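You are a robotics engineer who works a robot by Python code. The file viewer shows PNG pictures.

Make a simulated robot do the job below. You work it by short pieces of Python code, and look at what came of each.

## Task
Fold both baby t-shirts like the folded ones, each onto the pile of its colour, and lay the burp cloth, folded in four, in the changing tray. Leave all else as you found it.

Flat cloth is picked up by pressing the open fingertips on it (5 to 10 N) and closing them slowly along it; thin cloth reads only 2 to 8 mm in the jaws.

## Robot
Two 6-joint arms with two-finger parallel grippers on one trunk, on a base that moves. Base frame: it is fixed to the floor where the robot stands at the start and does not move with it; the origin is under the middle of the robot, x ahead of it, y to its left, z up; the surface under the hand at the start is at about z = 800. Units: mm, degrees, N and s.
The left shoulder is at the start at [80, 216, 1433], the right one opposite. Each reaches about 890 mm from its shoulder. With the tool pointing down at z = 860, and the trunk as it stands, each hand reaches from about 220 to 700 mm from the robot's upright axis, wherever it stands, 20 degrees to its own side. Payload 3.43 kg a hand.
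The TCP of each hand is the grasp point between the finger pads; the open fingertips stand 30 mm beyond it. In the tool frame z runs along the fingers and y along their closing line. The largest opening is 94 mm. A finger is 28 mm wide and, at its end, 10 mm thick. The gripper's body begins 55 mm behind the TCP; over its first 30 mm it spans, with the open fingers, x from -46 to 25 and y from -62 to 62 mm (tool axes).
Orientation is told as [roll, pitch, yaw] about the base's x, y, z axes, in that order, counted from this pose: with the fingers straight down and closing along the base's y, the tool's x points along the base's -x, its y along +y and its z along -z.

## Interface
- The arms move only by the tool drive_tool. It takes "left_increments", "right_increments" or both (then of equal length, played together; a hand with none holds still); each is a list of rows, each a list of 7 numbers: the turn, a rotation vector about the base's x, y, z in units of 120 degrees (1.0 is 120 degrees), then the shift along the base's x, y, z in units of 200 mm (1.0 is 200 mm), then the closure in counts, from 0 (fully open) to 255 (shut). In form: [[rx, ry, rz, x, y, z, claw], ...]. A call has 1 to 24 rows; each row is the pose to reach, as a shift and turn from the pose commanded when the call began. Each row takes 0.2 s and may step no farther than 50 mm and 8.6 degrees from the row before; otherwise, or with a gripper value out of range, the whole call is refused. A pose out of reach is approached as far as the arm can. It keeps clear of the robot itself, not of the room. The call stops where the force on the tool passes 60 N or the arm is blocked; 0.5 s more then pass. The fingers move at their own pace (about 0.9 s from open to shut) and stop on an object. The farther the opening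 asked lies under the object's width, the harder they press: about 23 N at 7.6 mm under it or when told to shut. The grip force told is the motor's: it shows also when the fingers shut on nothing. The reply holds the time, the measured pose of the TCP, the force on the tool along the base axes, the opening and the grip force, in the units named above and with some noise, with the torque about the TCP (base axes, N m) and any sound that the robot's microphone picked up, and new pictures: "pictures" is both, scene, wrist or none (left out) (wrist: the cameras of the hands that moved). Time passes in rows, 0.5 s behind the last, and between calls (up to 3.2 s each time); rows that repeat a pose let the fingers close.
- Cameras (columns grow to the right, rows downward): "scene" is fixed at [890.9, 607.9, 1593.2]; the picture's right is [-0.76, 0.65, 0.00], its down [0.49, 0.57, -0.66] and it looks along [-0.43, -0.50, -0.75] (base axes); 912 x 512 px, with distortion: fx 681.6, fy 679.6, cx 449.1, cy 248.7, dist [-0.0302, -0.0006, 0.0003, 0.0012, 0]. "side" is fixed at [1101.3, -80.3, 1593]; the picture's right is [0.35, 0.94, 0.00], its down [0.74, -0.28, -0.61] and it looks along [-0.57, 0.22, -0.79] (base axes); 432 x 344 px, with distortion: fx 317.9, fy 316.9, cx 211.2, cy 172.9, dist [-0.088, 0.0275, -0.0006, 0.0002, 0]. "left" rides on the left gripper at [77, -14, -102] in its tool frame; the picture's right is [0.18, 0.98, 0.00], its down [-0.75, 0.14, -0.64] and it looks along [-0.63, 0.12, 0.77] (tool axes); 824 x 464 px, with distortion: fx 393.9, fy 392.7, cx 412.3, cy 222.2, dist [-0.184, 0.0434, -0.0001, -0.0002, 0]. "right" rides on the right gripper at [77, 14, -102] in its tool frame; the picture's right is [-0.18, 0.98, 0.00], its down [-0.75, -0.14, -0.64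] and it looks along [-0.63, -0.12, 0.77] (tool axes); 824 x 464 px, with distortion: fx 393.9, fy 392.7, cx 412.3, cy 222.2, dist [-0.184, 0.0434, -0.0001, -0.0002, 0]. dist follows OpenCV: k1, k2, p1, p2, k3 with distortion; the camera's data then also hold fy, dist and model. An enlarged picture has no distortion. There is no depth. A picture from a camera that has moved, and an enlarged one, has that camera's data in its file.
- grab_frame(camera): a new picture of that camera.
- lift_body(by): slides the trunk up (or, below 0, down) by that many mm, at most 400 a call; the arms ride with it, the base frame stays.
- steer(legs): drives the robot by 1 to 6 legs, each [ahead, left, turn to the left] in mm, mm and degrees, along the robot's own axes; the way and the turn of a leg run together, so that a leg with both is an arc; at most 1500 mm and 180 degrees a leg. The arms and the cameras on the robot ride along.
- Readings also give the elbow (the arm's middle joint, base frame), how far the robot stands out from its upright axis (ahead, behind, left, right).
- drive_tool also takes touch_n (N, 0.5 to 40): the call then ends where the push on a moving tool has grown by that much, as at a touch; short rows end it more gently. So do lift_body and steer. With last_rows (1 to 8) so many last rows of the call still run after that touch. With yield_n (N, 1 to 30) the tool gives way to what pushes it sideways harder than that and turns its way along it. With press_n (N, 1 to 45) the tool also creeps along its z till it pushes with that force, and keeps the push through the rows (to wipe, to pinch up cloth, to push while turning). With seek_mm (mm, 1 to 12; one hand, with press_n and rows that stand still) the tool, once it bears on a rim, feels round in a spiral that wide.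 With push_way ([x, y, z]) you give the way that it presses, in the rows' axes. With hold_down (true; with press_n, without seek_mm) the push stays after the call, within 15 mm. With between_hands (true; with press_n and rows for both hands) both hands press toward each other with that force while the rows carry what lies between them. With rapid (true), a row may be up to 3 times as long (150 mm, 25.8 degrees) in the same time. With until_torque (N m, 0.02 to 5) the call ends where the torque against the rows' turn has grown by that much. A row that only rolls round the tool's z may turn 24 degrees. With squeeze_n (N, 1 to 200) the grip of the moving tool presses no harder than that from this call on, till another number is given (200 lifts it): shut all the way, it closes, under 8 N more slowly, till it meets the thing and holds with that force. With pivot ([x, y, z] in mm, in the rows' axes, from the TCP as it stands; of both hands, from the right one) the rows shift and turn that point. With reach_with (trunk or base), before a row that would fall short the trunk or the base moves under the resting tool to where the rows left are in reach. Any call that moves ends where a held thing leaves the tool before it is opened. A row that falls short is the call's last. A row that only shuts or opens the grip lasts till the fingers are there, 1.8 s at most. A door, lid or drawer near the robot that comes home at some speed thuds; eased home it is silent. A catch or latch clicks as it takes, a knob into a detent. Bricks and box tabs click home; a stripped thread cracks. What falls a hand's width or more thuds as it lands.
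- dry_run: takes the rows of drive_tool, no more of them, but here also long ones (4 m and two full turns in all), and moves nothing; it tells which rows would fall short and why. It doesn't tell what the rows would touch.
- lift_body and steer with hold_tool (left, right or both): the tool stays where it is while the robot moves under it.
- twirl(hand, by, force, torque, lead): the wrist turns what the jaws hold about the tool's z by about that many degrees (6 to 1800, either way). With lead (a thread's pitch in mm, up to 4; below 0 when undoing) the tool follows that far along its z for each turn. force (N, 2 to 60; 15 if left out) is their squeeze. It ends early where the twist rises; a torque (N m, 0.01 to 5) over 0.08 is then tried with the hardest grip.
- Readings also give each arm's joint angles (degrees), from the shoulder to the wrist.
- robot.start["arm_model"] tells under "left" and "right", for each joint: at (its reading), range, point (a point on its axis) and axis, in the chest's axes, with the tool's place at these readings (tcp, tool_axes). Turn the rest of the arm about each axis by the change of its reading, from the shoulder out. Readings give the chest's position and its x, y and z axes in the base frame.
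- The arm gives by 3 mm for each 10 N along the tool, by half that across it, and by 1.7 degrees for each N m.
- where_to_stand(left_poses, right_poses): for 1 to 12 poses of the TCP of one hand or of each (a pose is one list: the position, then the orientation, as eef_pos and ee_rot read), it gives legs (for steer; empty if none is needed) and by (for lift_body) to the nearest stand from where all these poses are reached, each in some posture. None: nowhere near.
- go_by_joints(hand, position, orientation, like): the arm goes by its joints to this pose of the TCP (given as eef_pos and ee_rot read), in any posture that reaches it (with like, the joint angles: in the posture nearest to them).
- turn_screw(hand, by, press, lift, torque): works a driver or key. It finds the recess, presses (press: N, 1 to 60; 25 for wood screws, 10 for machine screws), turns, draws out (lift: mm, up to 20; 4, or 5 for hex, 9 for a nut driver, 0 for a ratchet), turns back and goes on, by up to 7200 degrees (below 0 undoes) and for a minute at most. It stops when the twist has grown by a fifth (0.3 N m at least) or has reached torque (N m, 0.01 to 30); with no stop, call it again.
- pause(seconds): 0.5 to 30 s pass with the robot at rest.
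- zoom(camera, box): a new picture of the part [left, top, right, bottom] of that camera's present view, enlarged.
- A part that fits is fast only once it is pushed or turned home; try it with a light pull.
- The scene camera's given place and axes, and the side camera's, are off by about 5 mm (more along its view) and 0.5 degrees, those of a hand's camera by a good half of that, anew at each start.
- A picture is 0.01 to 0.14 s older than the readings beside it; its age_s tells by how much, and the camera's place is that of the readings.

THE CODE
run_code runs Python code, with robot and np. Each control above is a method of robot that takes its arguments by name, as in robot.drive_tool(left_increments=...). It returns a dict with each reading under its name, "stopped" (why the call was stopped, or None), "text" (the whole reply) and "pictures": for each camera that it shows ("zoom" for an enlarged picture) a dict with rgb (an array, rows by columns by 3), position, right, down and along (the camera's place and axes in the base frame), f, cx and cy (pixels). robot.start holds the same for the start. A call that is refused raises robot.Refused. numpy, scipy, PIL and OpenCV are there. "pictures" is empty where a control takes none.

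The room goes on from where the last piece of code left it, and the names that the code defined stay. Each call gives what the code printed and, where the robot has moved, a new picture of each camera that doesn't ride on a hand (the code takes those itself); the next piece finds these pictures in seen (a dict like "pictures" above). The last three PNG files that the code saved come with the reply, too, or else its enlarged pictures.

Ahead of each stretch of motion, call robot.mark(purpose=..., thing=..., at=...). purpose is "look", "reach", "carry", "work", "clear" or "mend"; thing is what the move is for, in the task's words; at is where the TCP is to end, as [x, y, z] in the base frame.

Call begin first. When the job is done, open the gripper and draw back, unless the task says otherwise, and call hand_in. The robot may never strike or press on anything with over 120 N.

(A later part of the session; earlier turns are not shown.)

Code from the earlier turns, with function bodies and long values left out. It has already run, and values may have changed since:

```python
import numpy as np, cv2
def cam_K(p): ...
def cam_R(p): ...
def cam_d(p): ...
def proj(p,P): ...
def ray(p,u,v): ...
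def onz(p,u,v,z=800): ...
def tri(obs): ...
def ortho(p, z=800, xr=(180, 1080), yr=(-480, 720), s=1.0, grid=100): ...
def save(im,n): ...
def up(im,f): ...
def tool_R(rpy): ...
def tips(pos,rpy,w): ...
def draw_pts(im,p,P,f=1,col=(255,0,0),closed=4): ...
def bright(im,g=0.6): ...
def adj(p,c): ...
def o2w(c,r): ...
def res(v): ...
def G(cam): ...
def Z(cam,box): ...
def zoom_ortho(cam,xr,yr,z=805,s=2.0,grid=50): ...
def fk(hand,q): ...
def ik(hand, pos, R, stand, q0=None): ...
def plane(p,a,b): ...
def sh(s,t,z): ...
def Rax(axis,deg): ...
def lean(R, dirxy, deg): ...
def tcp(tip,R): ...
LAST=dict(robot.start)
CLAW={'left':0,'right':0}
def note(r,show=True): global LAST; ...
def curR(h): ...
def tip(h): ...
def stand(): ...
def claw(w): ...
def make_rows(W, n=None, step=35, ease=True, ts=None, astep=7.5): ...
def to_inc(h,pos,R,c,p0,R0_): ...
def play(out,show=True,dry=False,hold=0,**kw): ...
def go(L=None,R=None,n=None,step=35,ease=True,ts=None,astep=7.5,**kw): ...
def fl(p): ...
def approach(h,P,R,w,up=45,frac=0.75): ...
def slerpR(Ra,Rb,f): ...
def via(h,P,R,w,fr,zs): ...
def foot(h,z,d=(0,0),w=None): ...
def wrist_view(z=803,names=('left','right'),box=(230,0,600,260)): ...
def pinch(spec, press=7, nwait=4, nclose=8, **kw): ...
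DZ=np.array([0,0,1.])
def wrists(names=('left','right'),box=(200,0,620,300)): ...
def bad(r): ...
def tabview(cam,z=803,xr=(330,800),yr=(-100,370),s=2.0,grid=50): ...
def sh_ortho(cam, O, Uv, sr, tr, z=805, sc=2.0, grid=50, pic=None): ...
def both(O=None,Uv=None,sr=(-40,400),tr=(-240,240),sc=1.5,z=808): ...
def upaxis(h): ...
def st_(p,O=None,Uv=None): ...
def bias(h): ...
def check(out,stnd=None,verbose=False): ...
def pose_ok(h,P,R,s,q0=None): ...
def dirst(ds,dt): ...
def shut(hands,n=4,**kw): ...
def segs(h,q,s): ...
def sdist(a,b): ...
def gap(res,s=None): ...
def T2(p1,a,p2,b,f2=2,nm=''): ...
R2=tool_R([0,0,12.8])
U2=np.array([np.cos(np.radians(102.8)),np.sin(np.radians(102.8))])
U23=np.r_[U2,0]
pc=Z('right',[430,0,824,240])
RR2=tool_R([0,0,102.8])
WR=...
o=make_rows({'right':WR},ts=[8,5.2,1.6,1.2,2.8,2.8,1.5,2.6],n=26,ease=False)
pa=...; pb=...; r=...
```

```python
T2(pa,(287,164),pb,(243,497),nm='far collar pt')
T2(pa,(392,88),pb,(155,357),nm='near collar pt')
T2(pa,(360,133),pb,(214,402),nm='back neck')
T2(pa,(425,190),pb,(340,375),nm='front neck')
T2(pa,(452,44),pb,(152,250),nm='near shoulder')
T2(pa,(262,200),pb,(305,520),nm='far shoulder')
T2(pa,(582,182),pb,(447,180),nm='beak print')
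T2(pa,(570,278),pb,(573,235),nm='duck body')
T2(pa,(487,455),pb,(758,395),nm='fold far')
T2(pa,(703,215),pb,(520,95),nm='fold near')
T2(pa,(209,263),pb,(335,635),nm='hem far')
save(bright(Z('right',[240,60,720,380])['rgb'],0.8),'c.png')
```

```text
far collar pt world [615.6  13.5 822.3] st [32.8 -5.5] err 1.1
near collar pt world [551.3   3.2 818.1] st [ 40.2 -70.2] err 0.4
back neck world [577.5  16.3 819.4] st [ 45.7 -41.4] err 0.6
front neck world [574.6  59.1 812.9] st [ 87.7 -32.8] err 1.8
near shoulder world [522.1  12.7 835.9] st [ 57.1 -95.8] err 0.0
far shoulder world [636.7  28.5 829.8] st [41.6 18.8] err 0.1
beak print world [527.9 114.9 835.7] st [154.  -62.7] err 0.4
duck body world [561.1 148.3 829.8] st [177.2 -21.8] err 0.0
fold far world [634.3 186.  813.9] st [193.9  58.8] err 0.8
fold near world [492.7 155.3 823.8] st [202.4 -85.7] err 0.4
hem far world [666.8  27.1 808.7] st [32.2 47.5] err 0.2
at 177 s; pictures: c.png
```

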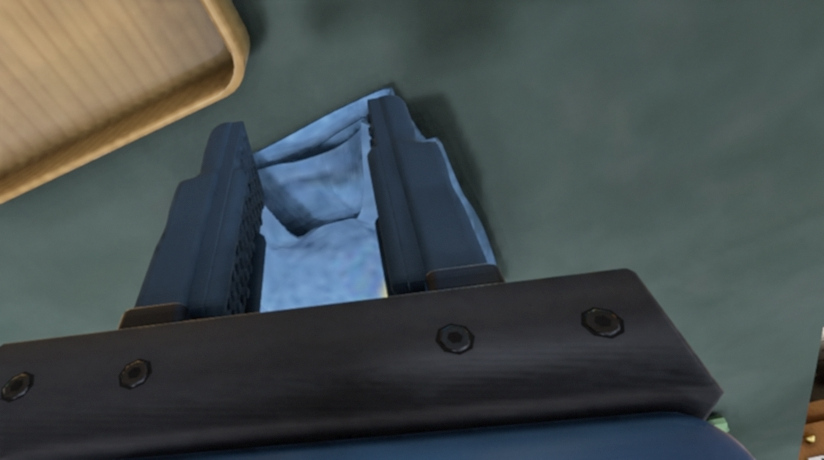

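```python
Rp=lean(R2,-U2,8); Pg=sh(187,-14,822)
WR=[(sh(120,-30,888),slerpR(curR('right'),Rp,0.7),44),(Pg-40*Rp[:,2],Rp,44),(Pg,Rp,44)]
o=make_rows({'right':WR},ts=[6.5,3.2,2.5]); gap(check(o))
robot.mark(purpose='reach',thing='folded blue baby t-shirt',at=fl(sh(168,-14,838)))
r=play(o)
save(wrist_view(z=806,names=('right',),box=(200,0,620,300)),'a.png'); save(Z('scene',[300,230,490,380])['rgb'],'b.png')
```

```text
right err 0.0 min [ -42.   -3.    0.   68.   -6. -109.  -48.] max [-18.  21.   0. 112.  -0. -93.  42.] elbow z 1065.0
arm gap [309 295 280 265 252 240 222 201 175 154 148 151 157 161]
t 180.5 stopped: None
  left tip [520.2 471.4 934.2] rot [0.0, 0.3, -19.9] F [0.1, 0.0, 0.6] w 29.5 g 0.1
  right tip [564.  159.9 821.3] rot [-8.0, 0.0, 12.9] F [-0.2, 0.4, 0.9] w 43.6 g 0.0
  | right joints allow a turn about the tool's z of: [130.0, -210.0]
at 180 s; pictures: scene, side, a.png, b.png
```

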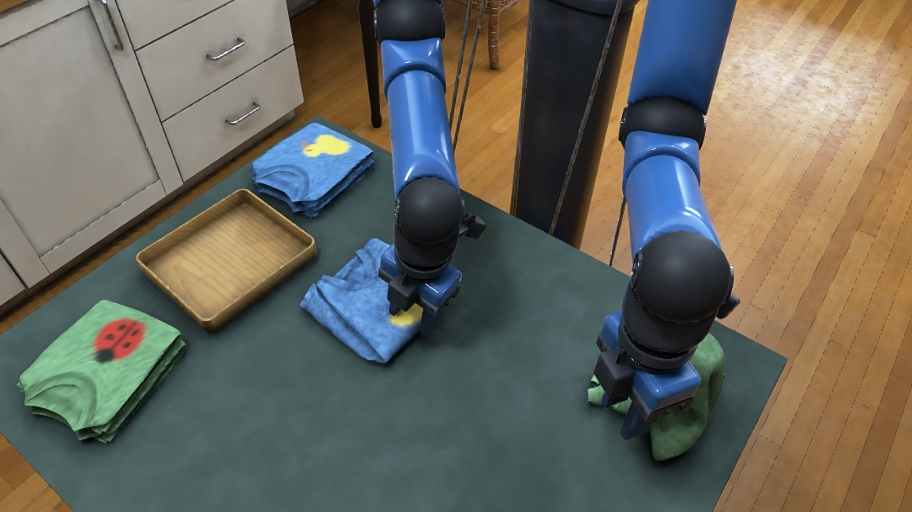

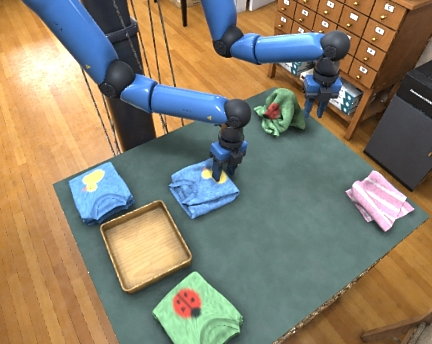

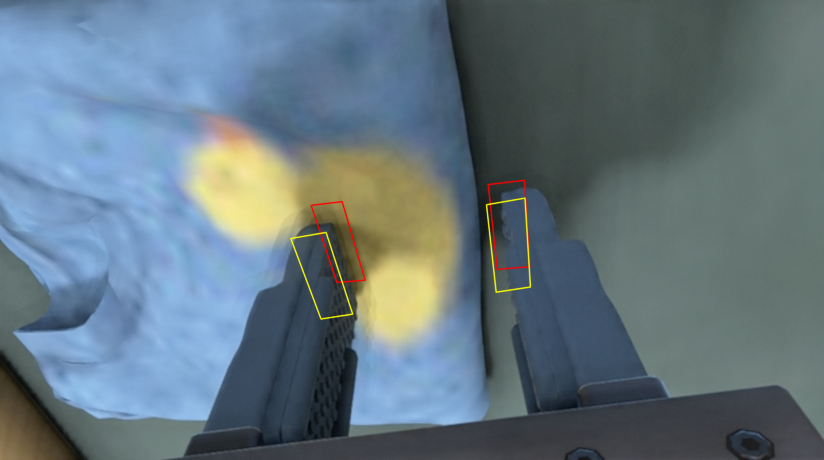

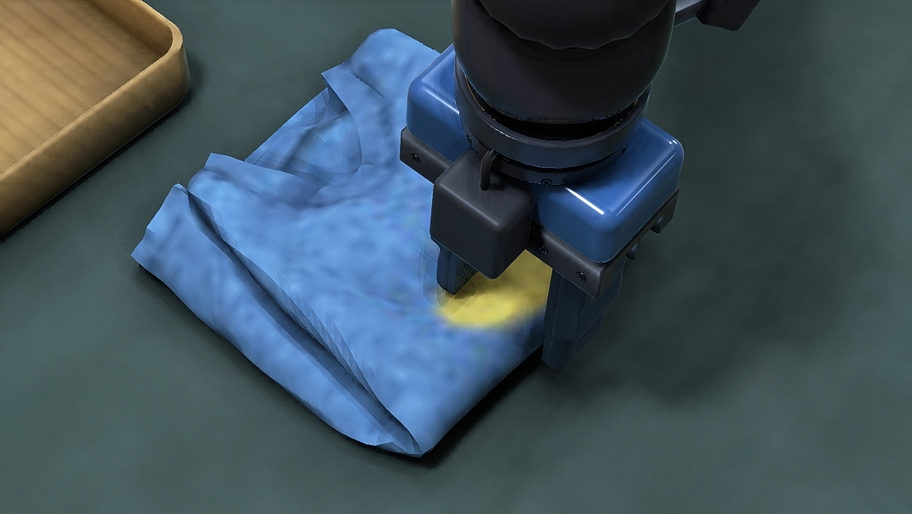

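```python
r=pinch({'right':(-13*DZ-4*U23,-19*U23)},press=6,nwait=4,nclose=8)
p=st_(tip('right')); print(p)
im0=wrists(('right',))
if LAST['right_gripper_width']>2.5:
    b=bias('right')
    robot.mark(purpose='carry',thing='folded blue baby t-shirt',at=[445,-212,885])
    WR=[(sh(p[0]-4,p[1],835)+b,lean(R2,-U2,4),None),(sh(p[0]-30,p[1]-2,880)+b,R2,None)]
    r=go(R=WR,step=20)
save(np.vstack([im0,wrists(('right',))]),'a.png'); save(Z('scene',[280,200,490,380])['rgb'],'b.png'); save(up(Z('side',[150,130,260,225])['rgb'],2),'c.png')
```

```text
t 183.4 stopped: None
  left tip [519.6 471.7 934.3] rot [0.0, 0.3, -19.9] F [0.4, -0.4, -0.3] w 29.5 g 0.0
  right tip [568.5 141.1 807.1] rot [-7.8, -0.1, 12.9] F [-0.6, 3.1, 4.9] w 7.9 g 10.1
  | right joints allow a turn about the tool's z of: [130.0, -210.0]
[168.38712775 -16.61709306]
t 185.1 stopped: None
  left tip [520.1 471.5 934.3] rot [0.0, 0.3, -19.9] F [0.5, -0.1, 0.4] w 29.5 g 0.2
  right tip [572.2 108.  880.3] rot [-0.3, 0.1, 12.8] F [0.3, -0.3, 0.6] w 7.5 g 8.4
  | right joints allow a turn about the tool's z of: [130.0, -200.0]
at 185 s; pictures: scene, side, a.png, b.png, c.png
```

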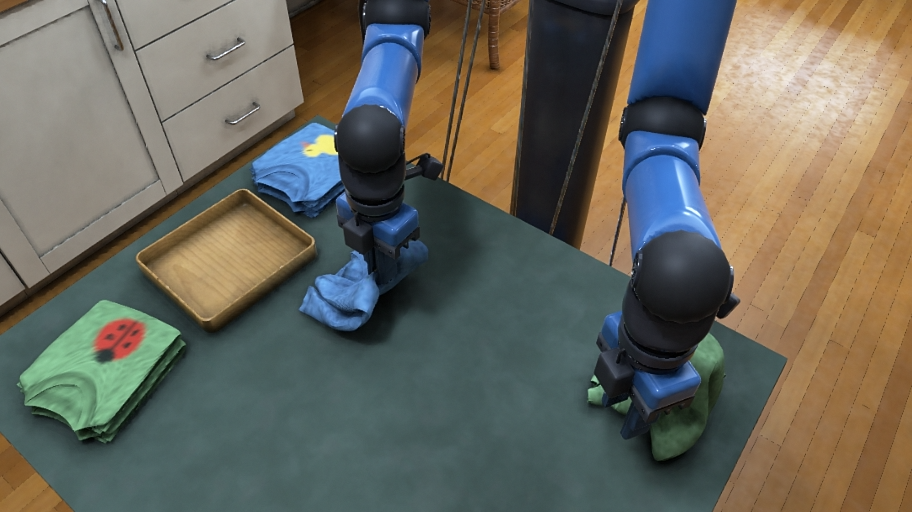

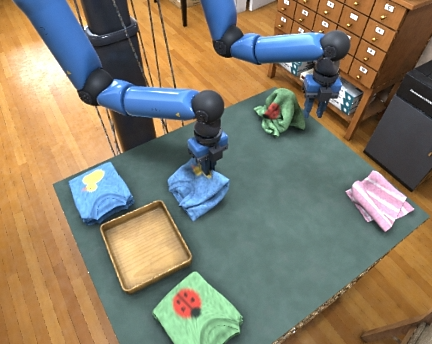

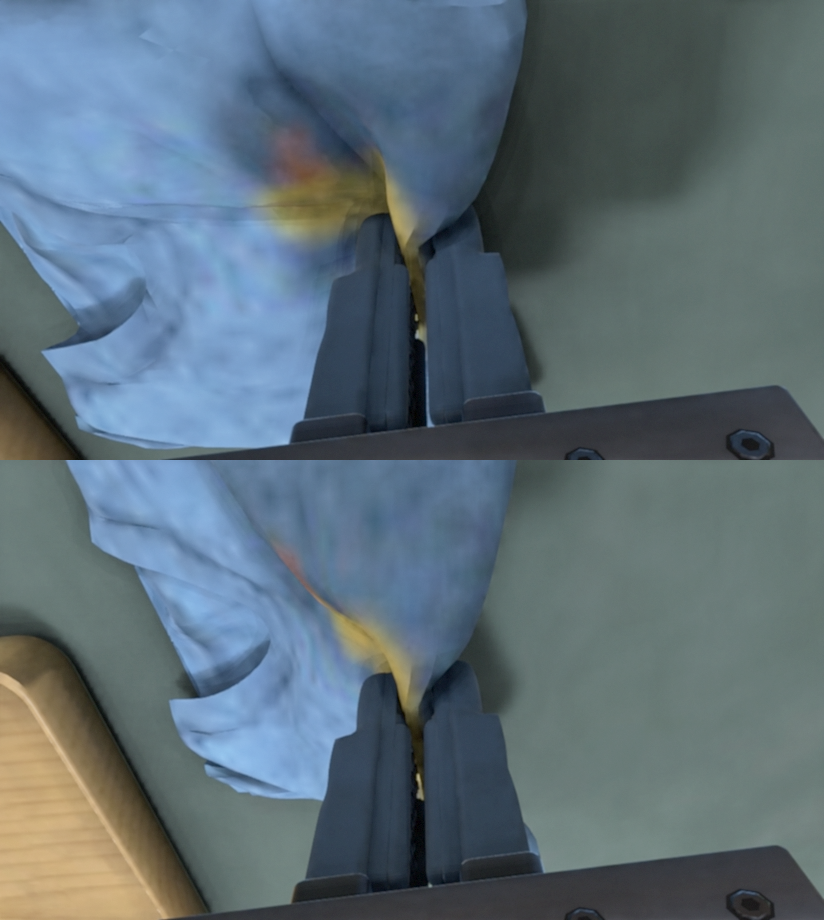

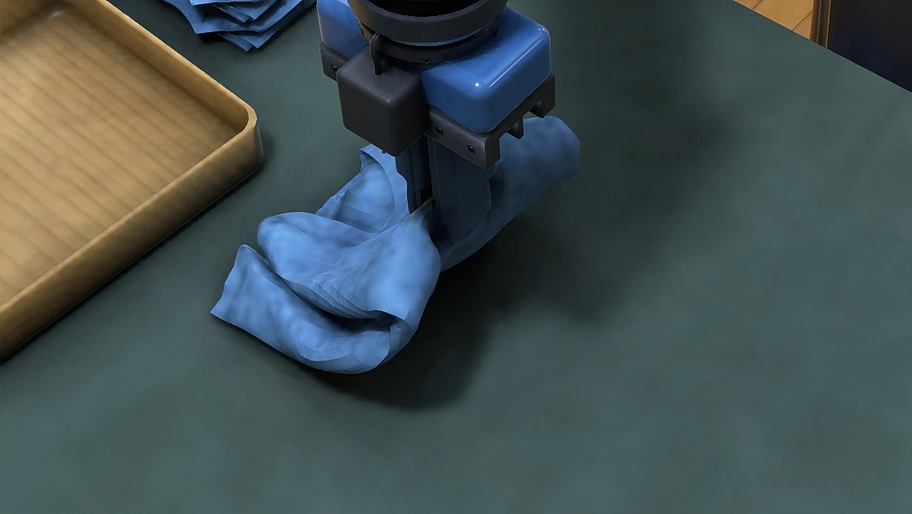

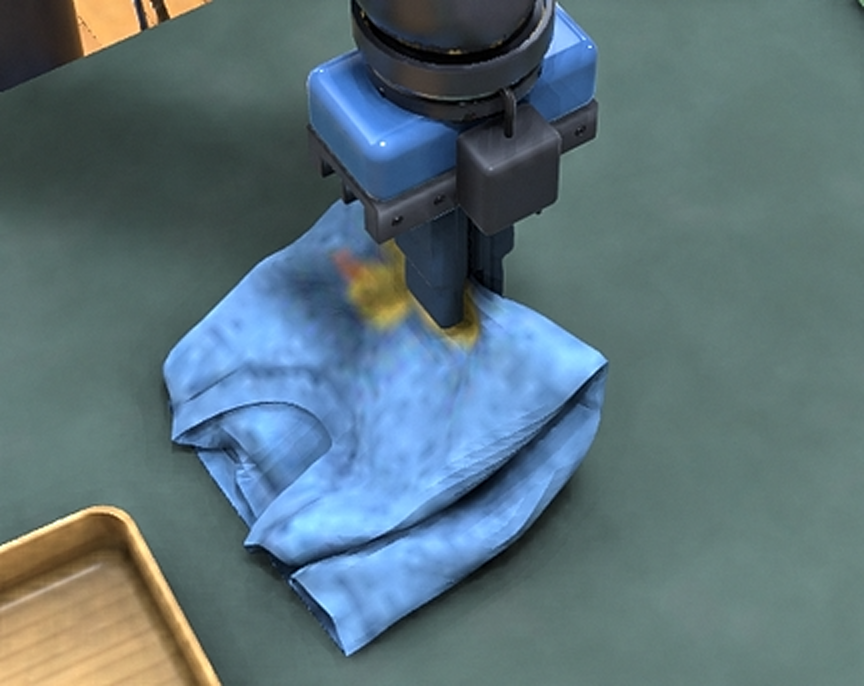

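```python
import inspect
print(tip('right'), tip('left'), CLAW, stand())
p=G('scene'); save(up(p['rgb'],1.5) if True else p['rgb'],'a_scene.png')
p2=G('side'); save(up(p2['rgb'],2),'a_side.png')
p3=G('right'); save(p3['rgb'],'a_right.png')
```

```text
[572.18374262 108.03522451 880.30045692] [520.05230056 471.45346645 934.30041123] {'left': 173.61702127659575, 'right': 255.0} (156.7, -9.1, 13.7, 1429.6)
at 185 s; pictures: a_scene.png, a_side.png, a_right.png
```

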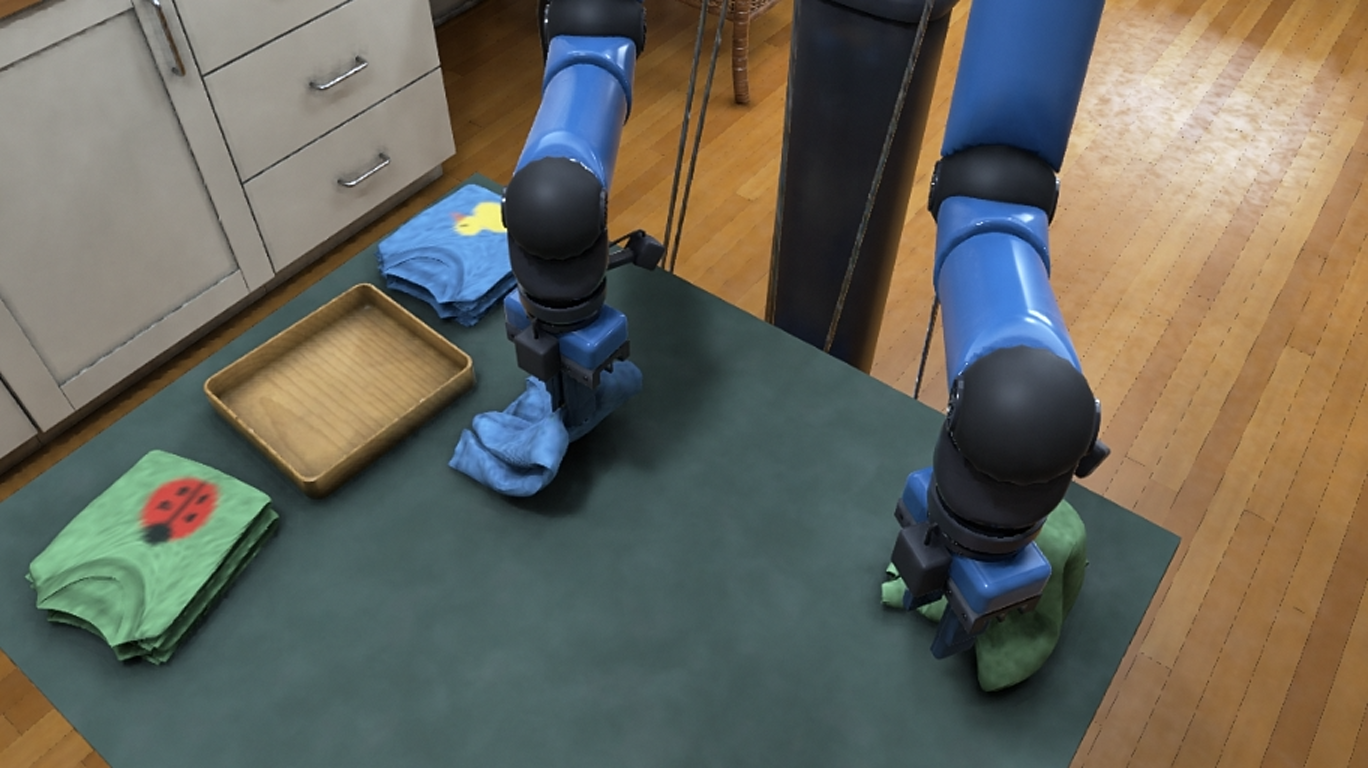

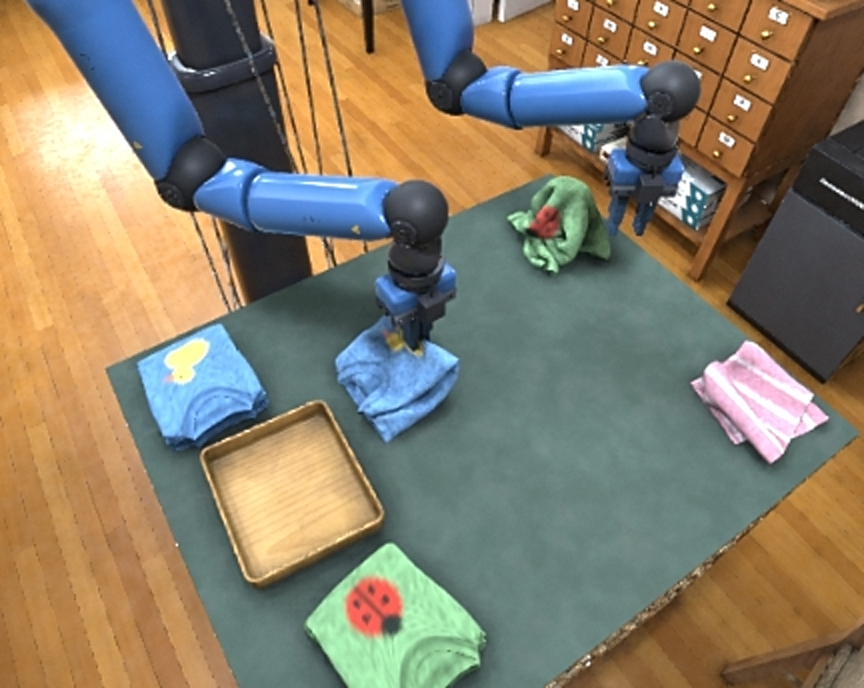

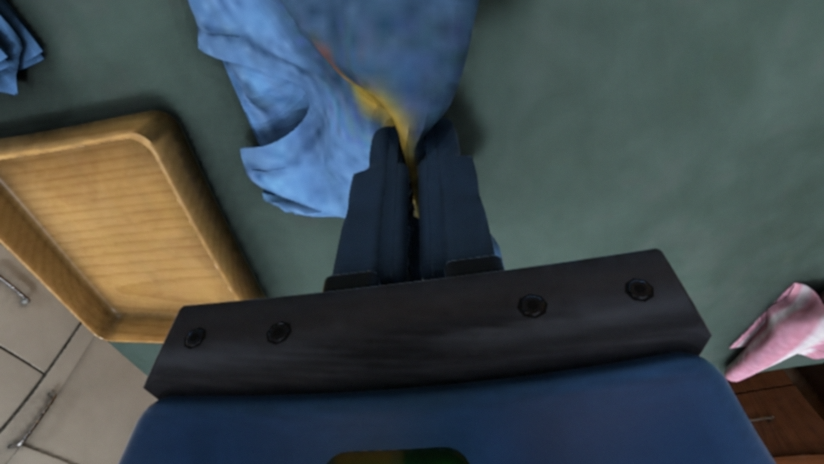

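```python
z1=Z('scene',[270,200,460,350]); save(z1['rgb'],'a1.png')
z2=Z('side',[150,135,250,230]); save(z2['rgb'],'a2.png')
print(LAST['right'].keys() if isinstance(LAST.get('right'),dict) else LAST.keys())
print(curR('right'))
print(go.__doc__, make_rows.__doc__, play.__doc__, pinch.__doc__, pose_ok.__doc__)
import dis
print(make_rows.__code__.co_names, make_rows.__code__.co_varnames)
print(pose_ok('right',np.array([520,0,990.]),R2,(156.7,-9.1,13.7,1500)))
```

```text
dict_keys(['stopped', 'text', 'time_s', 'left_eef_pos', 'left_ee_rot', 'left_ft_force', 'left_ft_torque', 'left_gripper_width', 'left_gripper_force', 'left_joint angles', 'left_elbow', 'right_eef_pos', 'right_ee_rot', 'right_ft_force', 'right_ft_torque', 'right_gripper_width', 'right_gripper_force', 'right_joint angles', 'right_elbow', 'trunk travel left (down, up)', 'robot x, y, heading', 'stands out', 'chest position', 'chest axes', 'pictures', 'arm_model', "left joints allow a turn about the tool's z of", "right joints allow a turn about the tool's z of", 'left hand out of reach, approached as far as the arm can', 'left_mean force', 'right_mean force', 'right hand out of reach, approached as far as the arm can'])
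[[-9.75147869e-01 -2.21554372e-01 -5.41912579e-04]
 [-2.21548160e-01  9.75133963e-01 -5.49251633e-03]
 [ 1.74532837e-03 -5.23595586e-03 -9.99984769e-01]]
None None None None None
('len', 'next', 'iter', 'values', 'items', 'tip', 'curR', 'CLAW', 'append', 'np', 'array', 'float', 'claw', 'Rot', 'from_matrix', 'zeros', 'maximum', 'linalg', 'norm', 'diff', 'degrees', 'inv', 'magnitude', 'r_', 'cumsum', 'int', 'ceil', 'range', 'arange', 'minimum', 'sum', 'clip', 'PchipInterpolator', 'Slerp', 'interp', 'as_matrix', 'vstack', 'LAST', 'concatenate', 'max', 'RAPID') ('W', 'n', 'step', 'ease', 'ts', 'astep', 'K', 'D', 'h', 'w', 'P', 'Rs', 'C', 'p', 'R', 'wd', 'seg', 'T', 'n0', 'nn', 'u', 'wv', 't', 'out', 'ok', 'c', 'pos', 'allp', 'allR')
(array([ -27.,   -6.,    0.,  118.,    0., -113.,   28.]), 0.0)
at 185 s; pictures: a1.png, a2.png
```

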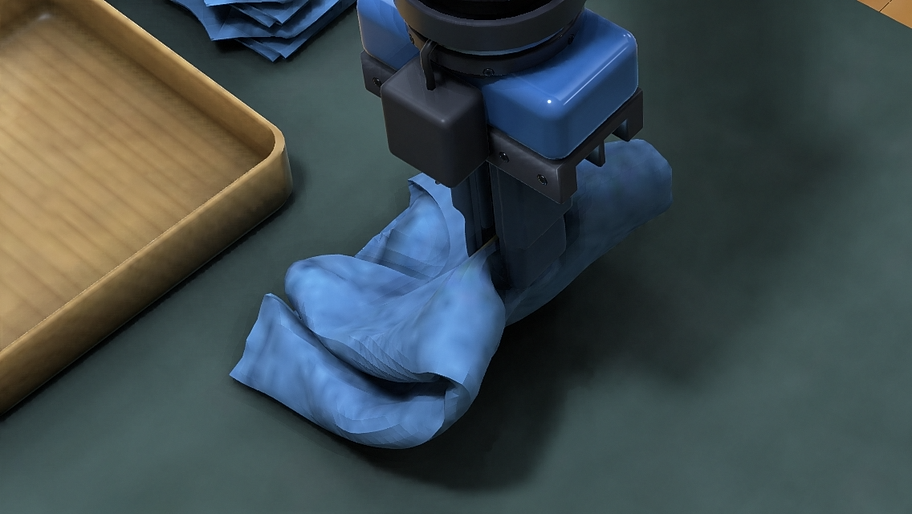

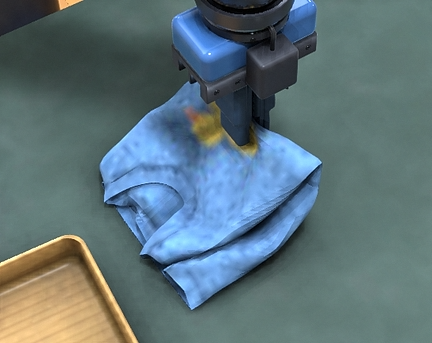

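```python
AX=np.array([np.cos(np.radians(13.4)),np.sin(np.radians(13.4)),0]); LX=np.array([-AX[1],AX[0],0])
RP=tool_R([0,0,103.4])
st=(156.7,-9.1,13.7,1500)
for P,R in [((560,60,985),R2),((530,-60,995),tool_R([0,0,60])),((580,-180,990),RP),((540,-190,930),lean(RP,AX[:2],20)),((490,-201,880),lean(RP,AX[:2],40)),((452,-210,855),lean(RP,AX[:2],50)),((452,-210,855),lean(RP,AX[:2],58)),((410,-220,880),lean(RP,AX[:2],55))]:
    print(P,pose_ok('right',np.array(P,float),R,st))
print(LAST['right_joint angles'], robot.start['arm_model']['right'].keys() if isinstance(robot.start['arm_model']['right'],dict) else '')
print(robot.start['arm_model']['right'])
```

```text
(560, 60, 985) (array([ -30.,    5.,    0.,  106.,    0., -111.,   31.]), 0.0)
(530, -60, 995) (array([ -16.,  -10.,    0.,  123.,    0., -114.,  -30.]), 0.0)
(580, -180, 990) (array([  10.,   -8.,    0.,  120.,   -0., -113., -100.]), 0.0)
(540, -190, 930) (array([  17.,  -29.,    0.,  123.,    6.,  -75., -107.]), 0.0)
(490, -201, 880) (array([  46.,  -42.,    0.,  111.,   39.,  -46., -158.]), 0.0)
(452, -210, 855) (array([-67., -52.,   0., 100., -69., -49.,  26.]), 0.0)
(452, -210, 855) (array([ -51.,  -50.,    0.,   93.,   87.,   41., -143.]), 0.0)
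(410, -220, 880) (array([ -32.,  -57.,    0.,  100., -103.,  -27.,   35.]), 0.0)
[-33.5, 11.0, 0.0, 91.8, -0.3, -103.1, 34.3] dict_keys(['at', 'range', 'point', 'axis', 'slides', 'tcp', 'tool_axes'])
{'at': [-30.75, 28.85, 0.0, 76.25, 0.0, -105.1, 30.75], 'range': [[-107.0, 107.0], [-66.0, 124.0], [0.0, 0.0], [2.0, 147.0], [-164.0, 164.0], [-115.0, 115.0], [-172.0, 172.0]], 'point': [[79.8, -215.7, 102.1], [79.8, -215.7, 0.2], [124.9, -188.9, -95.0], [258.0, -109.7, -299.4], [350.6, -54.6, -308.6], [529.8, 52.0, -252.3], [529.8, 52.0, -322.3]], 'axis': [[0.0002, 0.0001, -1.0], [0.5112, -0.8594, 0.0], [0.0, 0.0, 0.0], [0.5112, -0.8594, 0.0], [0.8297, 0.4936, 0.2607], [0.5112, -0.8594, 0.0001], [0.0002, 0.0, -1.0]], 'slides': [False, False, False, False, False, False, False], 'tcp': [529.8, 52.0, -457.3], 'tool_axes': [[-1.0, 0.0001, -0.0002], [0.0001, 1.0, 0.0], [0.0002, 0.0, -1.0]]}
at 185 s; pictures: none, as the robot has not moved
```

```python
st=(157-160*np.cos(np.radians(13.7)),-9-160*np.sin(np.radians(13.7)),13.7,1500)
for P,R in [((417,70,955),R2),((480,-50,995),tool_R([0,0,60])),((580,-180,990),RP),((540,-190,930),lean(RP,AX[:2],20)),((490,-201,880),lean(RP,AX[:2],40)),((452,-210,855),lean(RP,AX[:2],50)),((452,-210,855),lean(RP,AX[:2],58)),((410,-220,880),lean(RP,AX[:2],55))]:
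    print(P,pose_ok('right',np.array(P,float),R,st))
robot.mark(purpose="carry", thing="folded blue t-shirt", at=[572,108,985])
r=robot.lift_body(by=75); note(r)
print(tip('right'),stand())
z1=Z('scene',[260,150,480,350]); save(z1['rgb'],'a1.png')
z2=Z('side',[150,115,260,230]); save(z2['rgb'],'a2.png')
```

```text
(417, 70, 955) (array([ -33.,   11.,    0.,   93.,    0., -104.,   34.]), 0.0)
(480, -50, 995) (array([ -14.,    8.,    0.,  104.,    0., -112.,  -32.]), 0.0)
(580, -180, 990) (array([   6.,   17.,    0.,   91.,   -0., -108.,  -96.]), 0.0)
(540, -190, 930) (array([  9.,  -4.,   0., 103.,   3., -79., -98.]), 0.0)
(490, -201, 880) (array([  13.,  -21.,    0.,  101.,   12.,  -42., -109.]), 0.0)
(452, -210, 855) (array([  19.,  -27.,    0.,   95.,   38.,  -24., -138.]), 0.0)
(452, -210, 855) (array([  22.,  -27.,    0.,   90.,   71.,  -19., -172.]), 1.0)
(410, -220, 880) (array([  30.,  -35.,    0.,  100.,   61.,  -28., -166.]), 0.0)
t 186.6 stopped: None
  left tip [ 519.9  469.7 1008.8] rot [0.0, 0.3, -19.9] F [0.4, -1.0, 0.1] w 29.5 g 0.1
  right tip [574.5 109.8 953.3] rot [-0.3, 0.1, 12.8] F [-0.1, 0.6, -0.4] w 7.5 g 8.3
[574.48374262 109.83522451 953.30045692] (156.7, -9.1, 13.7, 1505.6)
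at 187 s; pictures: scene, side, a1.png, a2.png
```

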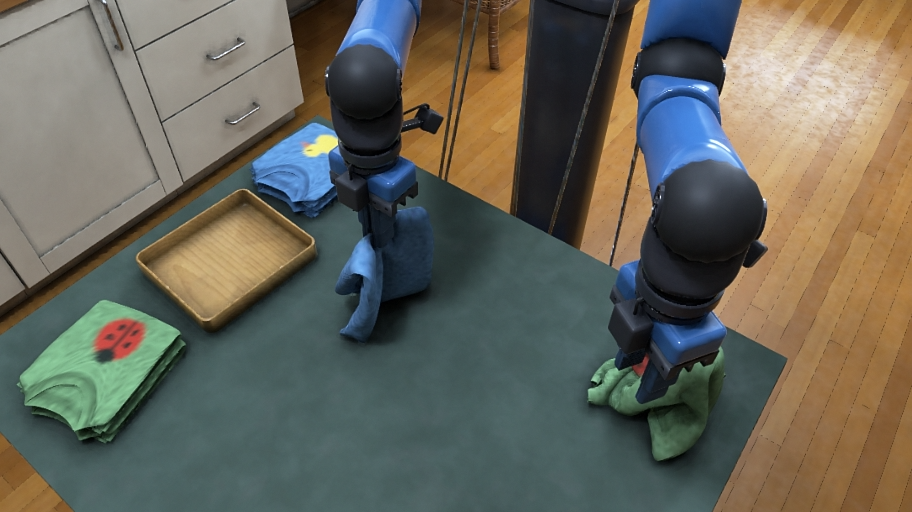

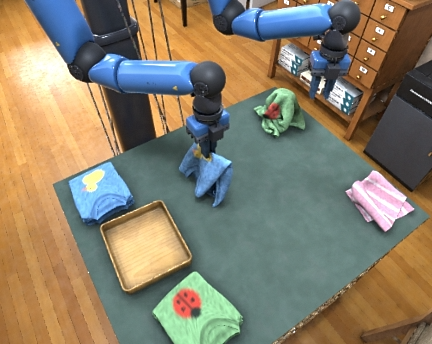

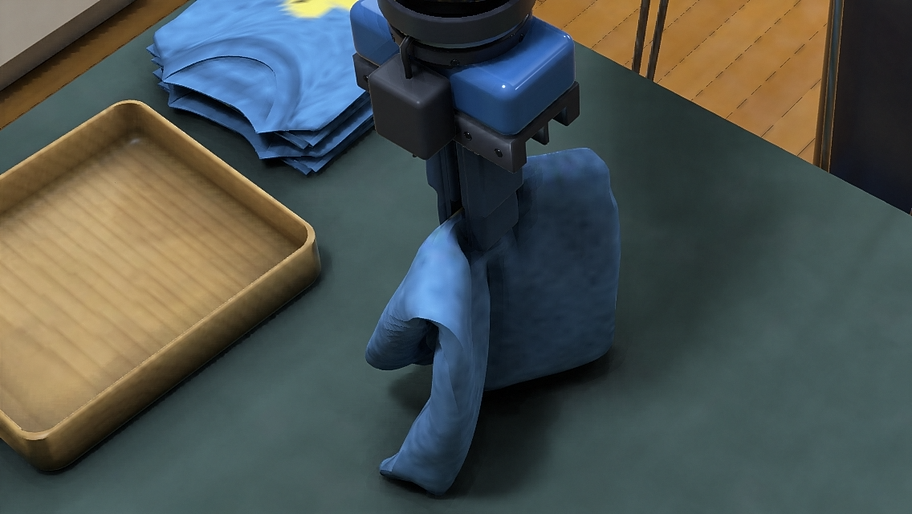

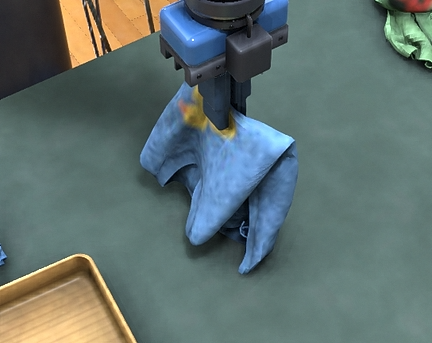

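```python
robot.mark(purpose="carry", thing="folded blue t-shirt", at=[580,-180,1030])
o=make_rows({'right':[((580,100,985),tool_R([0,0,18]),None),((612,50,1005),tool_R([0,0,45]),None)]},step=25,astep=5)
play(o,dry=True)
r=play(o)
r=robot.steer(legs=[[-160,0,0]]); note(r)
print(tip('right'),stand())
z1=Z('scene',[260,90,520,310]); save(z1['rgb'],'a1.png')
z2=Z('side',[100,90,230,220]); save(z2['rgb'],'a2.png')
```

```text
dry 9 rows: every row is in reach
t 189.6 stopped: None
  left tip [ 520.2  469.7 1009.3] rot [0.0, 0.3, -19.9] F [-0.4, 0.3, 1.0] w 29.5 g 0.1
  right tip [ 610.6   49.3 1006.2] rot [0.0, -0.1, 44.7] F [0.2, -0.6, -0.9] w 7.4 g 7.3
  | right joints allow a turn about the tool's z of: [180.0, -160.0]
t 191.7 stopped: None
  left tip [ 361.2  430.9 1009.6] rot [0.0, 0.1, -20.1] F [0.1, 0.2, -0.4] w 29.5 g 0.0
  right tip [ 450.8    9.  1007.2] rot [-0.1, -0.1, 44.6] F [0.8, -0.6, -0.7] w 7.4 g 8.0
[ 450.77404615    8.999483   1007.20009139] (-1.6, -46.0, 13.6, 1505.8)
at 192 s; pictures: scene, side, a1.png, a2.png
```

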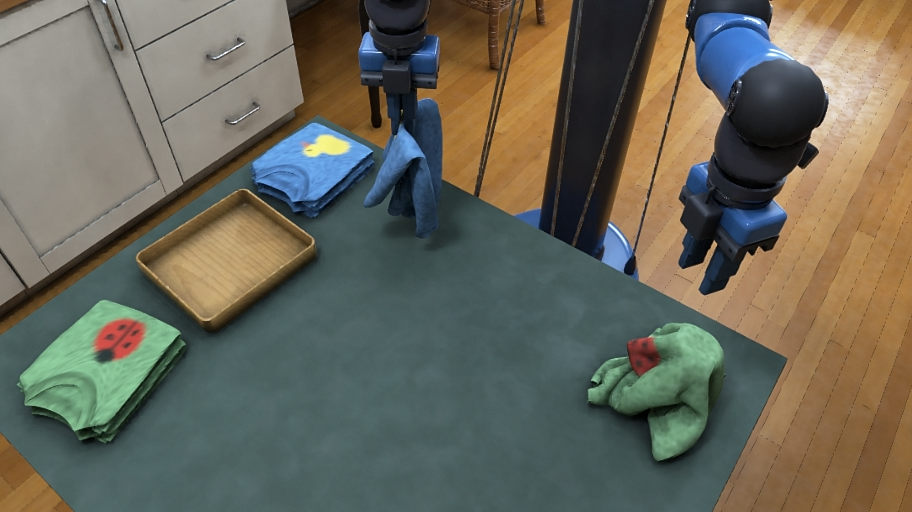

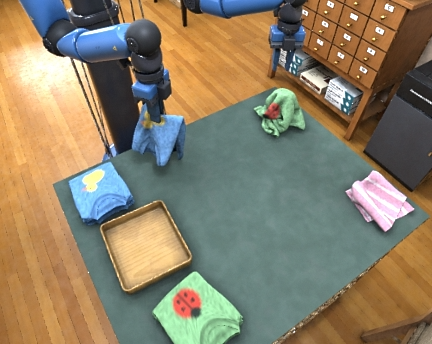

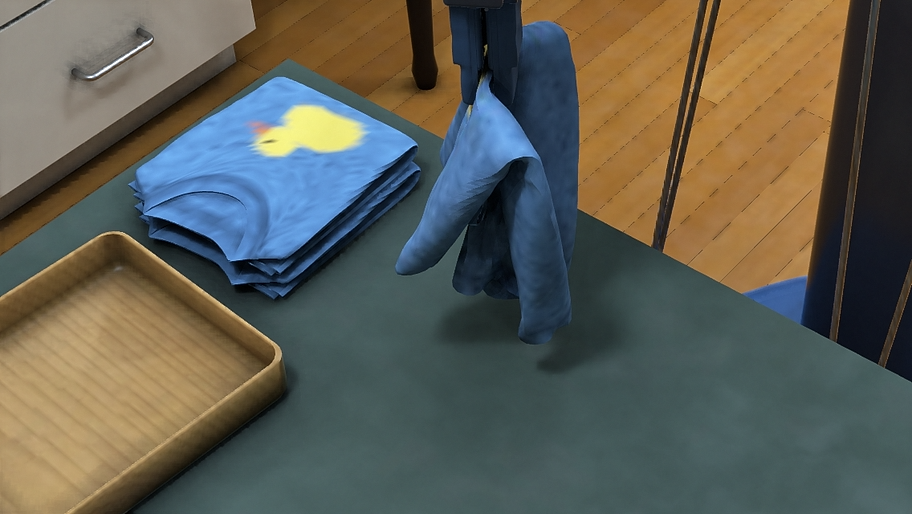

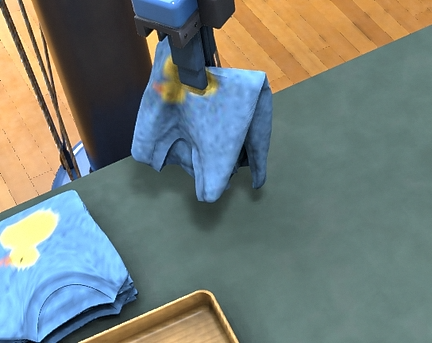

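```python
for nm,a,b in [('hem far corner',(535,342),(256,187)),('collar far pt',(401,272),(205,200)),('closed end far',(535,158),(266,72)),('closed end near',(545,24),(163,40))]:
    T2(z1,a,z2,b,f2=1,nm=nm)
print(tip('right'))
z3=G('right'); save(z3['rgb'],'a3.png')
save(up(z2['rgb'],2),'a2.png')
```

```text
hem far corner world [460.3  53.6 825.3] st [ 113.1 -144.3] err 4.0
collar far pt world [511.3 -13.8 879.8] st [  34.5 -113.3] err 2.0
closed end far world [ 472.3   77.1 1009.9] st [ 132.5 -126.4] err 0.8
closed end near world [ 391.5  -11.7 1014.2] st [  68.7 -228.2] err 0.4
[ 450.77404615    8.999483   1007.20009139]
at 194 s; pictures: a3.png, a2.png
```

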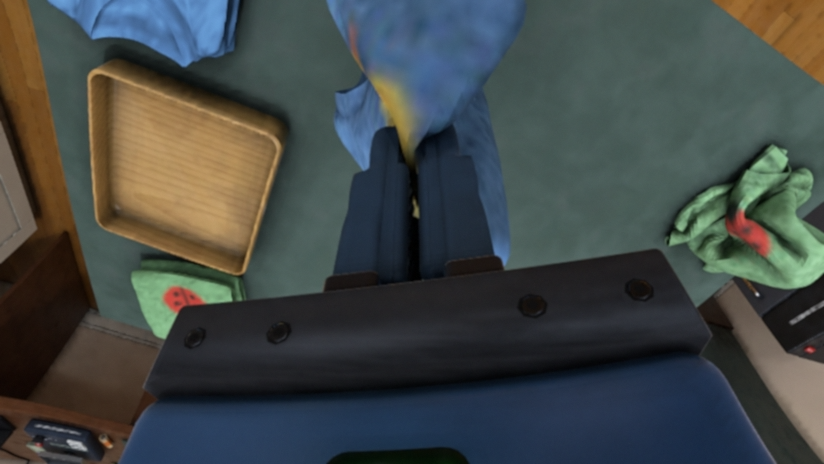

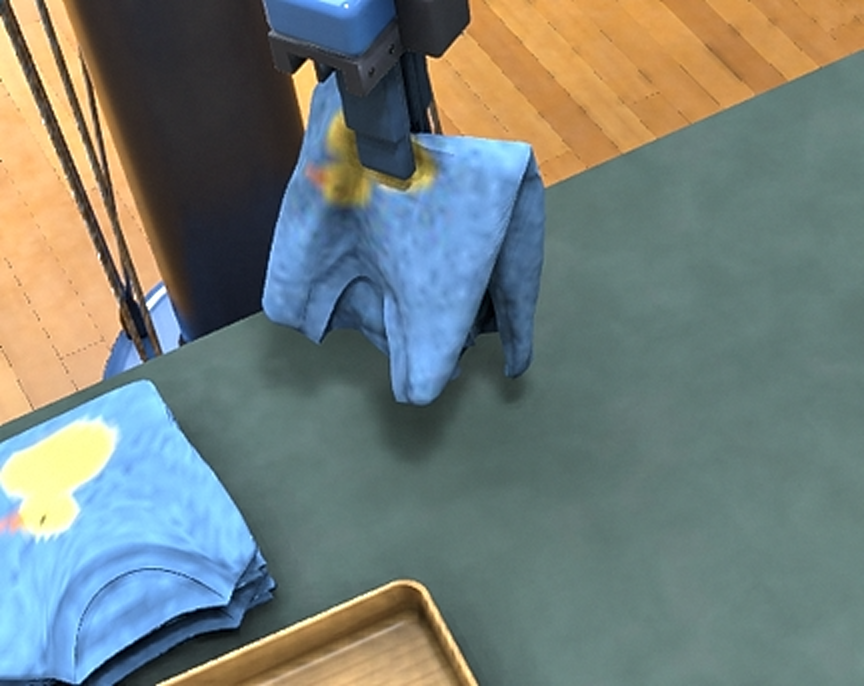

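```python
PF=np.array([451,-205,0.])
def pu(u,z,v=0): return PF+AX*u+LX*v+np.array([0,0,z])
W=[((500,-35,1030),lean(tool_R([0,0,62]),AX[:2],6),None),((590,-115,1038),lean(tool_R([0,0,88]),AX[:2],10),None),(pu(205,1030),lean(RP,AX[:2],10),None)]
for P,R,_ in W: print(pose_ok('right',np.array(P,float),R,stand()))
o=make_rows({'right':W},step=24,astep=5)
play(o,dry=True)
robot.mark(purpose="carry", thing="folded blue t-shirt onto the blue pile", at=list(map(float,tcp(pu(0,857),lean(RP,AX[:2],50)))))
r=play(o)
z1=Z('scene',[130,40,390,280]); save(z1['rgb'],'a1.png')
z2=Z('side',[50,130,190,280]); save(up(z2['rgb'],2),'a2.png')
z3=G('right'); save(z3['rgb'],'a3.png')
```

```text
(array([ -16.,   10.,    0.,  106.,   -2., -111.,  -33.]), 0.0)
(array([  -1.,   16.,    0.,   99.,   -0., -105.,  -73.]), 0.0)
(array([   5.,   23.,    0.,   87.,    1., -100.,  -95.]), 0.0)
dry 14 rows: every row is in reach
t 197.2 stopped: None
  left tip [ 363.3  430.7 1008.3] rot [0.0, 0.2, -20.1] F [-0.5, -0.2, 0.2] w 29.5 g 0.0
  right tip [ 653.6 -156.8 1029.5] rot [-9.8, -0.1, 103.4] F [0.7, -0.6, 0.0] w 7.1 g 7.6
  | right joints allow a turn about the tool's z of: [260.0, -70.0]
at 198 s; pictures: scene, side, a1.png, a2.png, a3.png
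```

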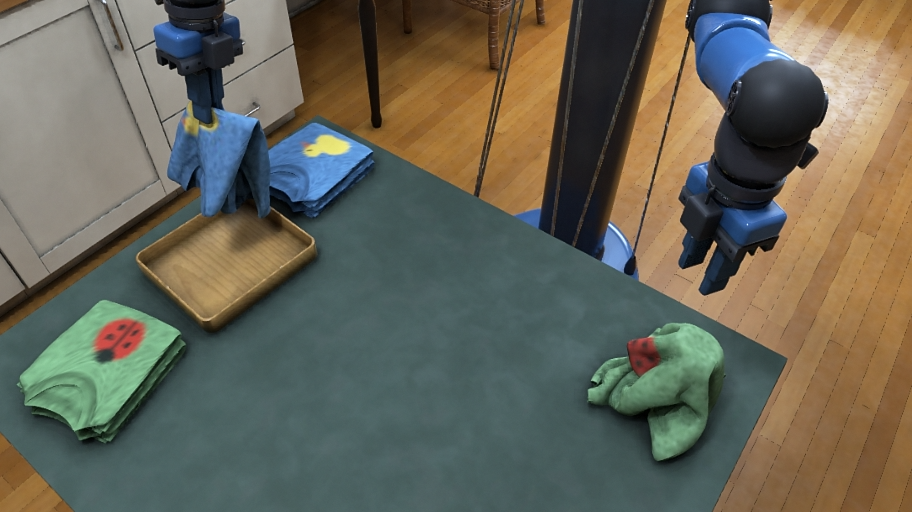

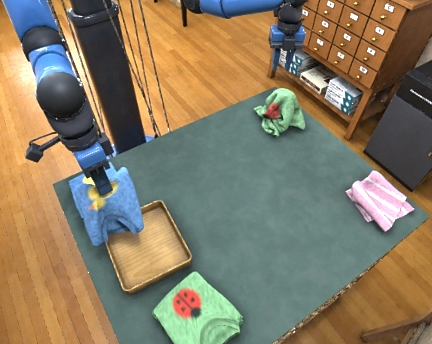

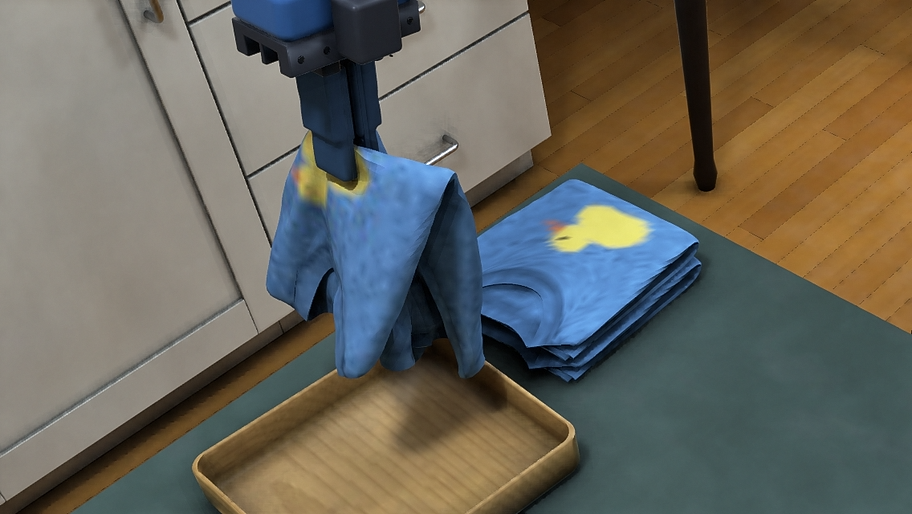

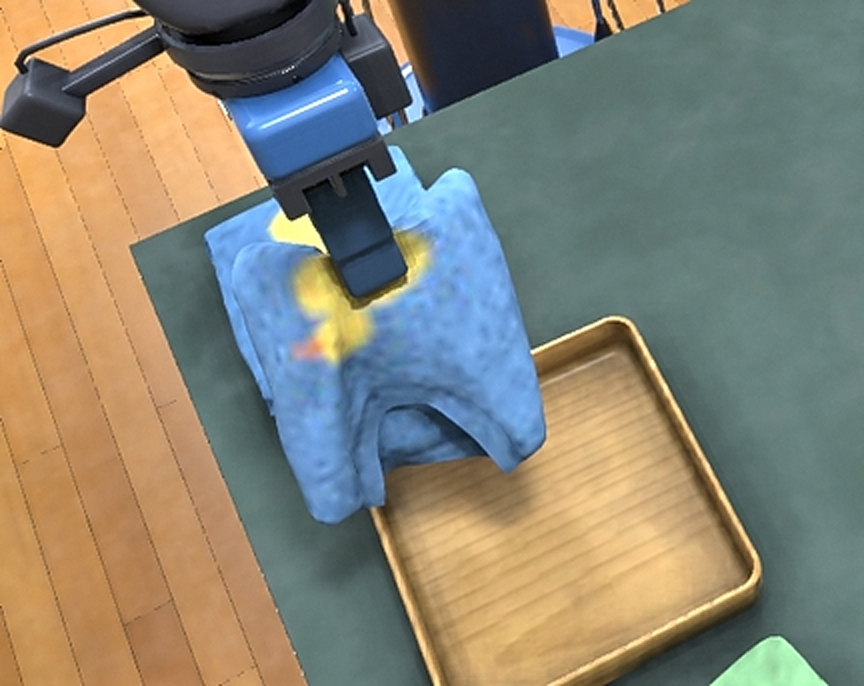

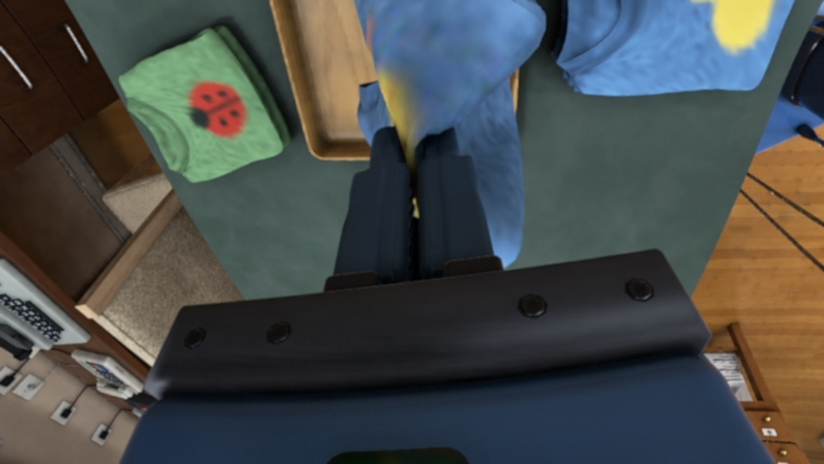

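```python
print(onz(z1,(468,377),848))
W=[(pu(190,1000),lean(RP,AX[:2],13),None),(pu(140,958),lean(RP,AX[:2],21),None),(pu(78,917),lean(RP,AX[:2],33),None),(pu(32,884),lean(RP,AX[:2],44),None),(pu(3,860),lean(RP,AX[:2],50),None)]
for P,R,_ in W: print(pose_ok('right',np.array(P,float),R,stand()))
o=make_rows({'right':W},step=18,astep=4)
play(o,dry=True)
r=play(o)
z1=Z('scene',[200,60,440,260]); save(z1['rgb'],'a1.png')
z2=Z('side',[40,130,170,260]); save(up(z2['rgb'],2),'a2.png')
z3=G('right'); save(z3['rgb'],'a3.png')
```

```text
Traceback (most recent call last):
  File "code92", line 2, in <module>
    print(onz(z1,(468,377),848))
          ~~~^^^^^^^^^^^^^^^^^^
  File "code2", line 24, in onz
    o,d=ray(p,u,v); return o+d*(z-o[2])/d[2]
        ~~~^^^^^^^
  File "code2", line 21, in ray
    n=cv2.undistortPointsIter(np.array([[[u,v]]],float),cam_K(p),cam_d(p),None,None,(cv2.TERM_CRITERIA_COUNT|cv2.TERM_CRITERIA_EPS,100,1e-9))[0,0]
                              ~~~~~~~~^^^^^^^^^^^^^^^^^
ValueError: setting an array element with a sequence. The requested array has an inhomogeneous shape after 3 dimensions. The detected shape was (1, 1, 2) + inhomogeneous part.
at 198 s; pictures: none, as the robot has not moved
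```

```python
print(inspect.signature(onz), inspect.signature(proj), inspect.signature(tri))
W=[(pu(190,1000),lean(RP,AX[:2],13),None),(pu(140,958),lean(RP,AX[:2],21),None),(pu(78,917),lean(RP,AX[:2],33),None),(pu(32,884),lean(RP,AX[:2],44),None),(pu(3,860),lean(RP,AX[:2],50),None)]
for P,R,_ in W: print(pose_ok('right',np.array(P,float),R,stand()))
o=make_rows({'right':W},step=18,astep=4)
play(o,dry=True)
r=play(o)
z1=Z('scene',[200,60,440,260]); save(z1['rgb'],'a1.png')
z2=Z('side',[40,130,170,260]); save(up(z2['rgb'],2),'a2.png')
z3=G('right'); save(z3['rgb'],'a3.png')
```

```text
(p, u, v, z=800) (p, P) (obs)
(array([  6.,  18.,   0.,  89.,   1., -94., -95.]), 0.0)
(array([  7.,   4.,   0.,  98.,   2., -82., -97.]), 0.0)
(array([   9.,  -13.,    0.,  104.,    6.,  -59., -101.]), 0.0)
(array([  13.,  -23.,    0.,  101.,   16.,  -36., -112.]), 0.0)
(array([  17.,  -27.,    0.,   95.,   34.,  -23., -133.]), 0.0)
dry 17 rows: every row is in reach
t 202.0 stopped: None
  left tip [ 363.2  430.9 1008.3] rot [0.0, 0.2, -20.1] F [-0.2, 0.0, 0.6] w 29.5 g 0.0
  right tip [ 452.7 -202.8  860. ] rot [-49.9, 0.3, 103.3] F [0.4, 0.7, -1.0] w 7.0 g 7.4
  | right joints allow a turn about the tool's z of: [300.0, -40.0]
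at 202 s; pictures: scene, side, a1.png, a2.png, a3.png
```

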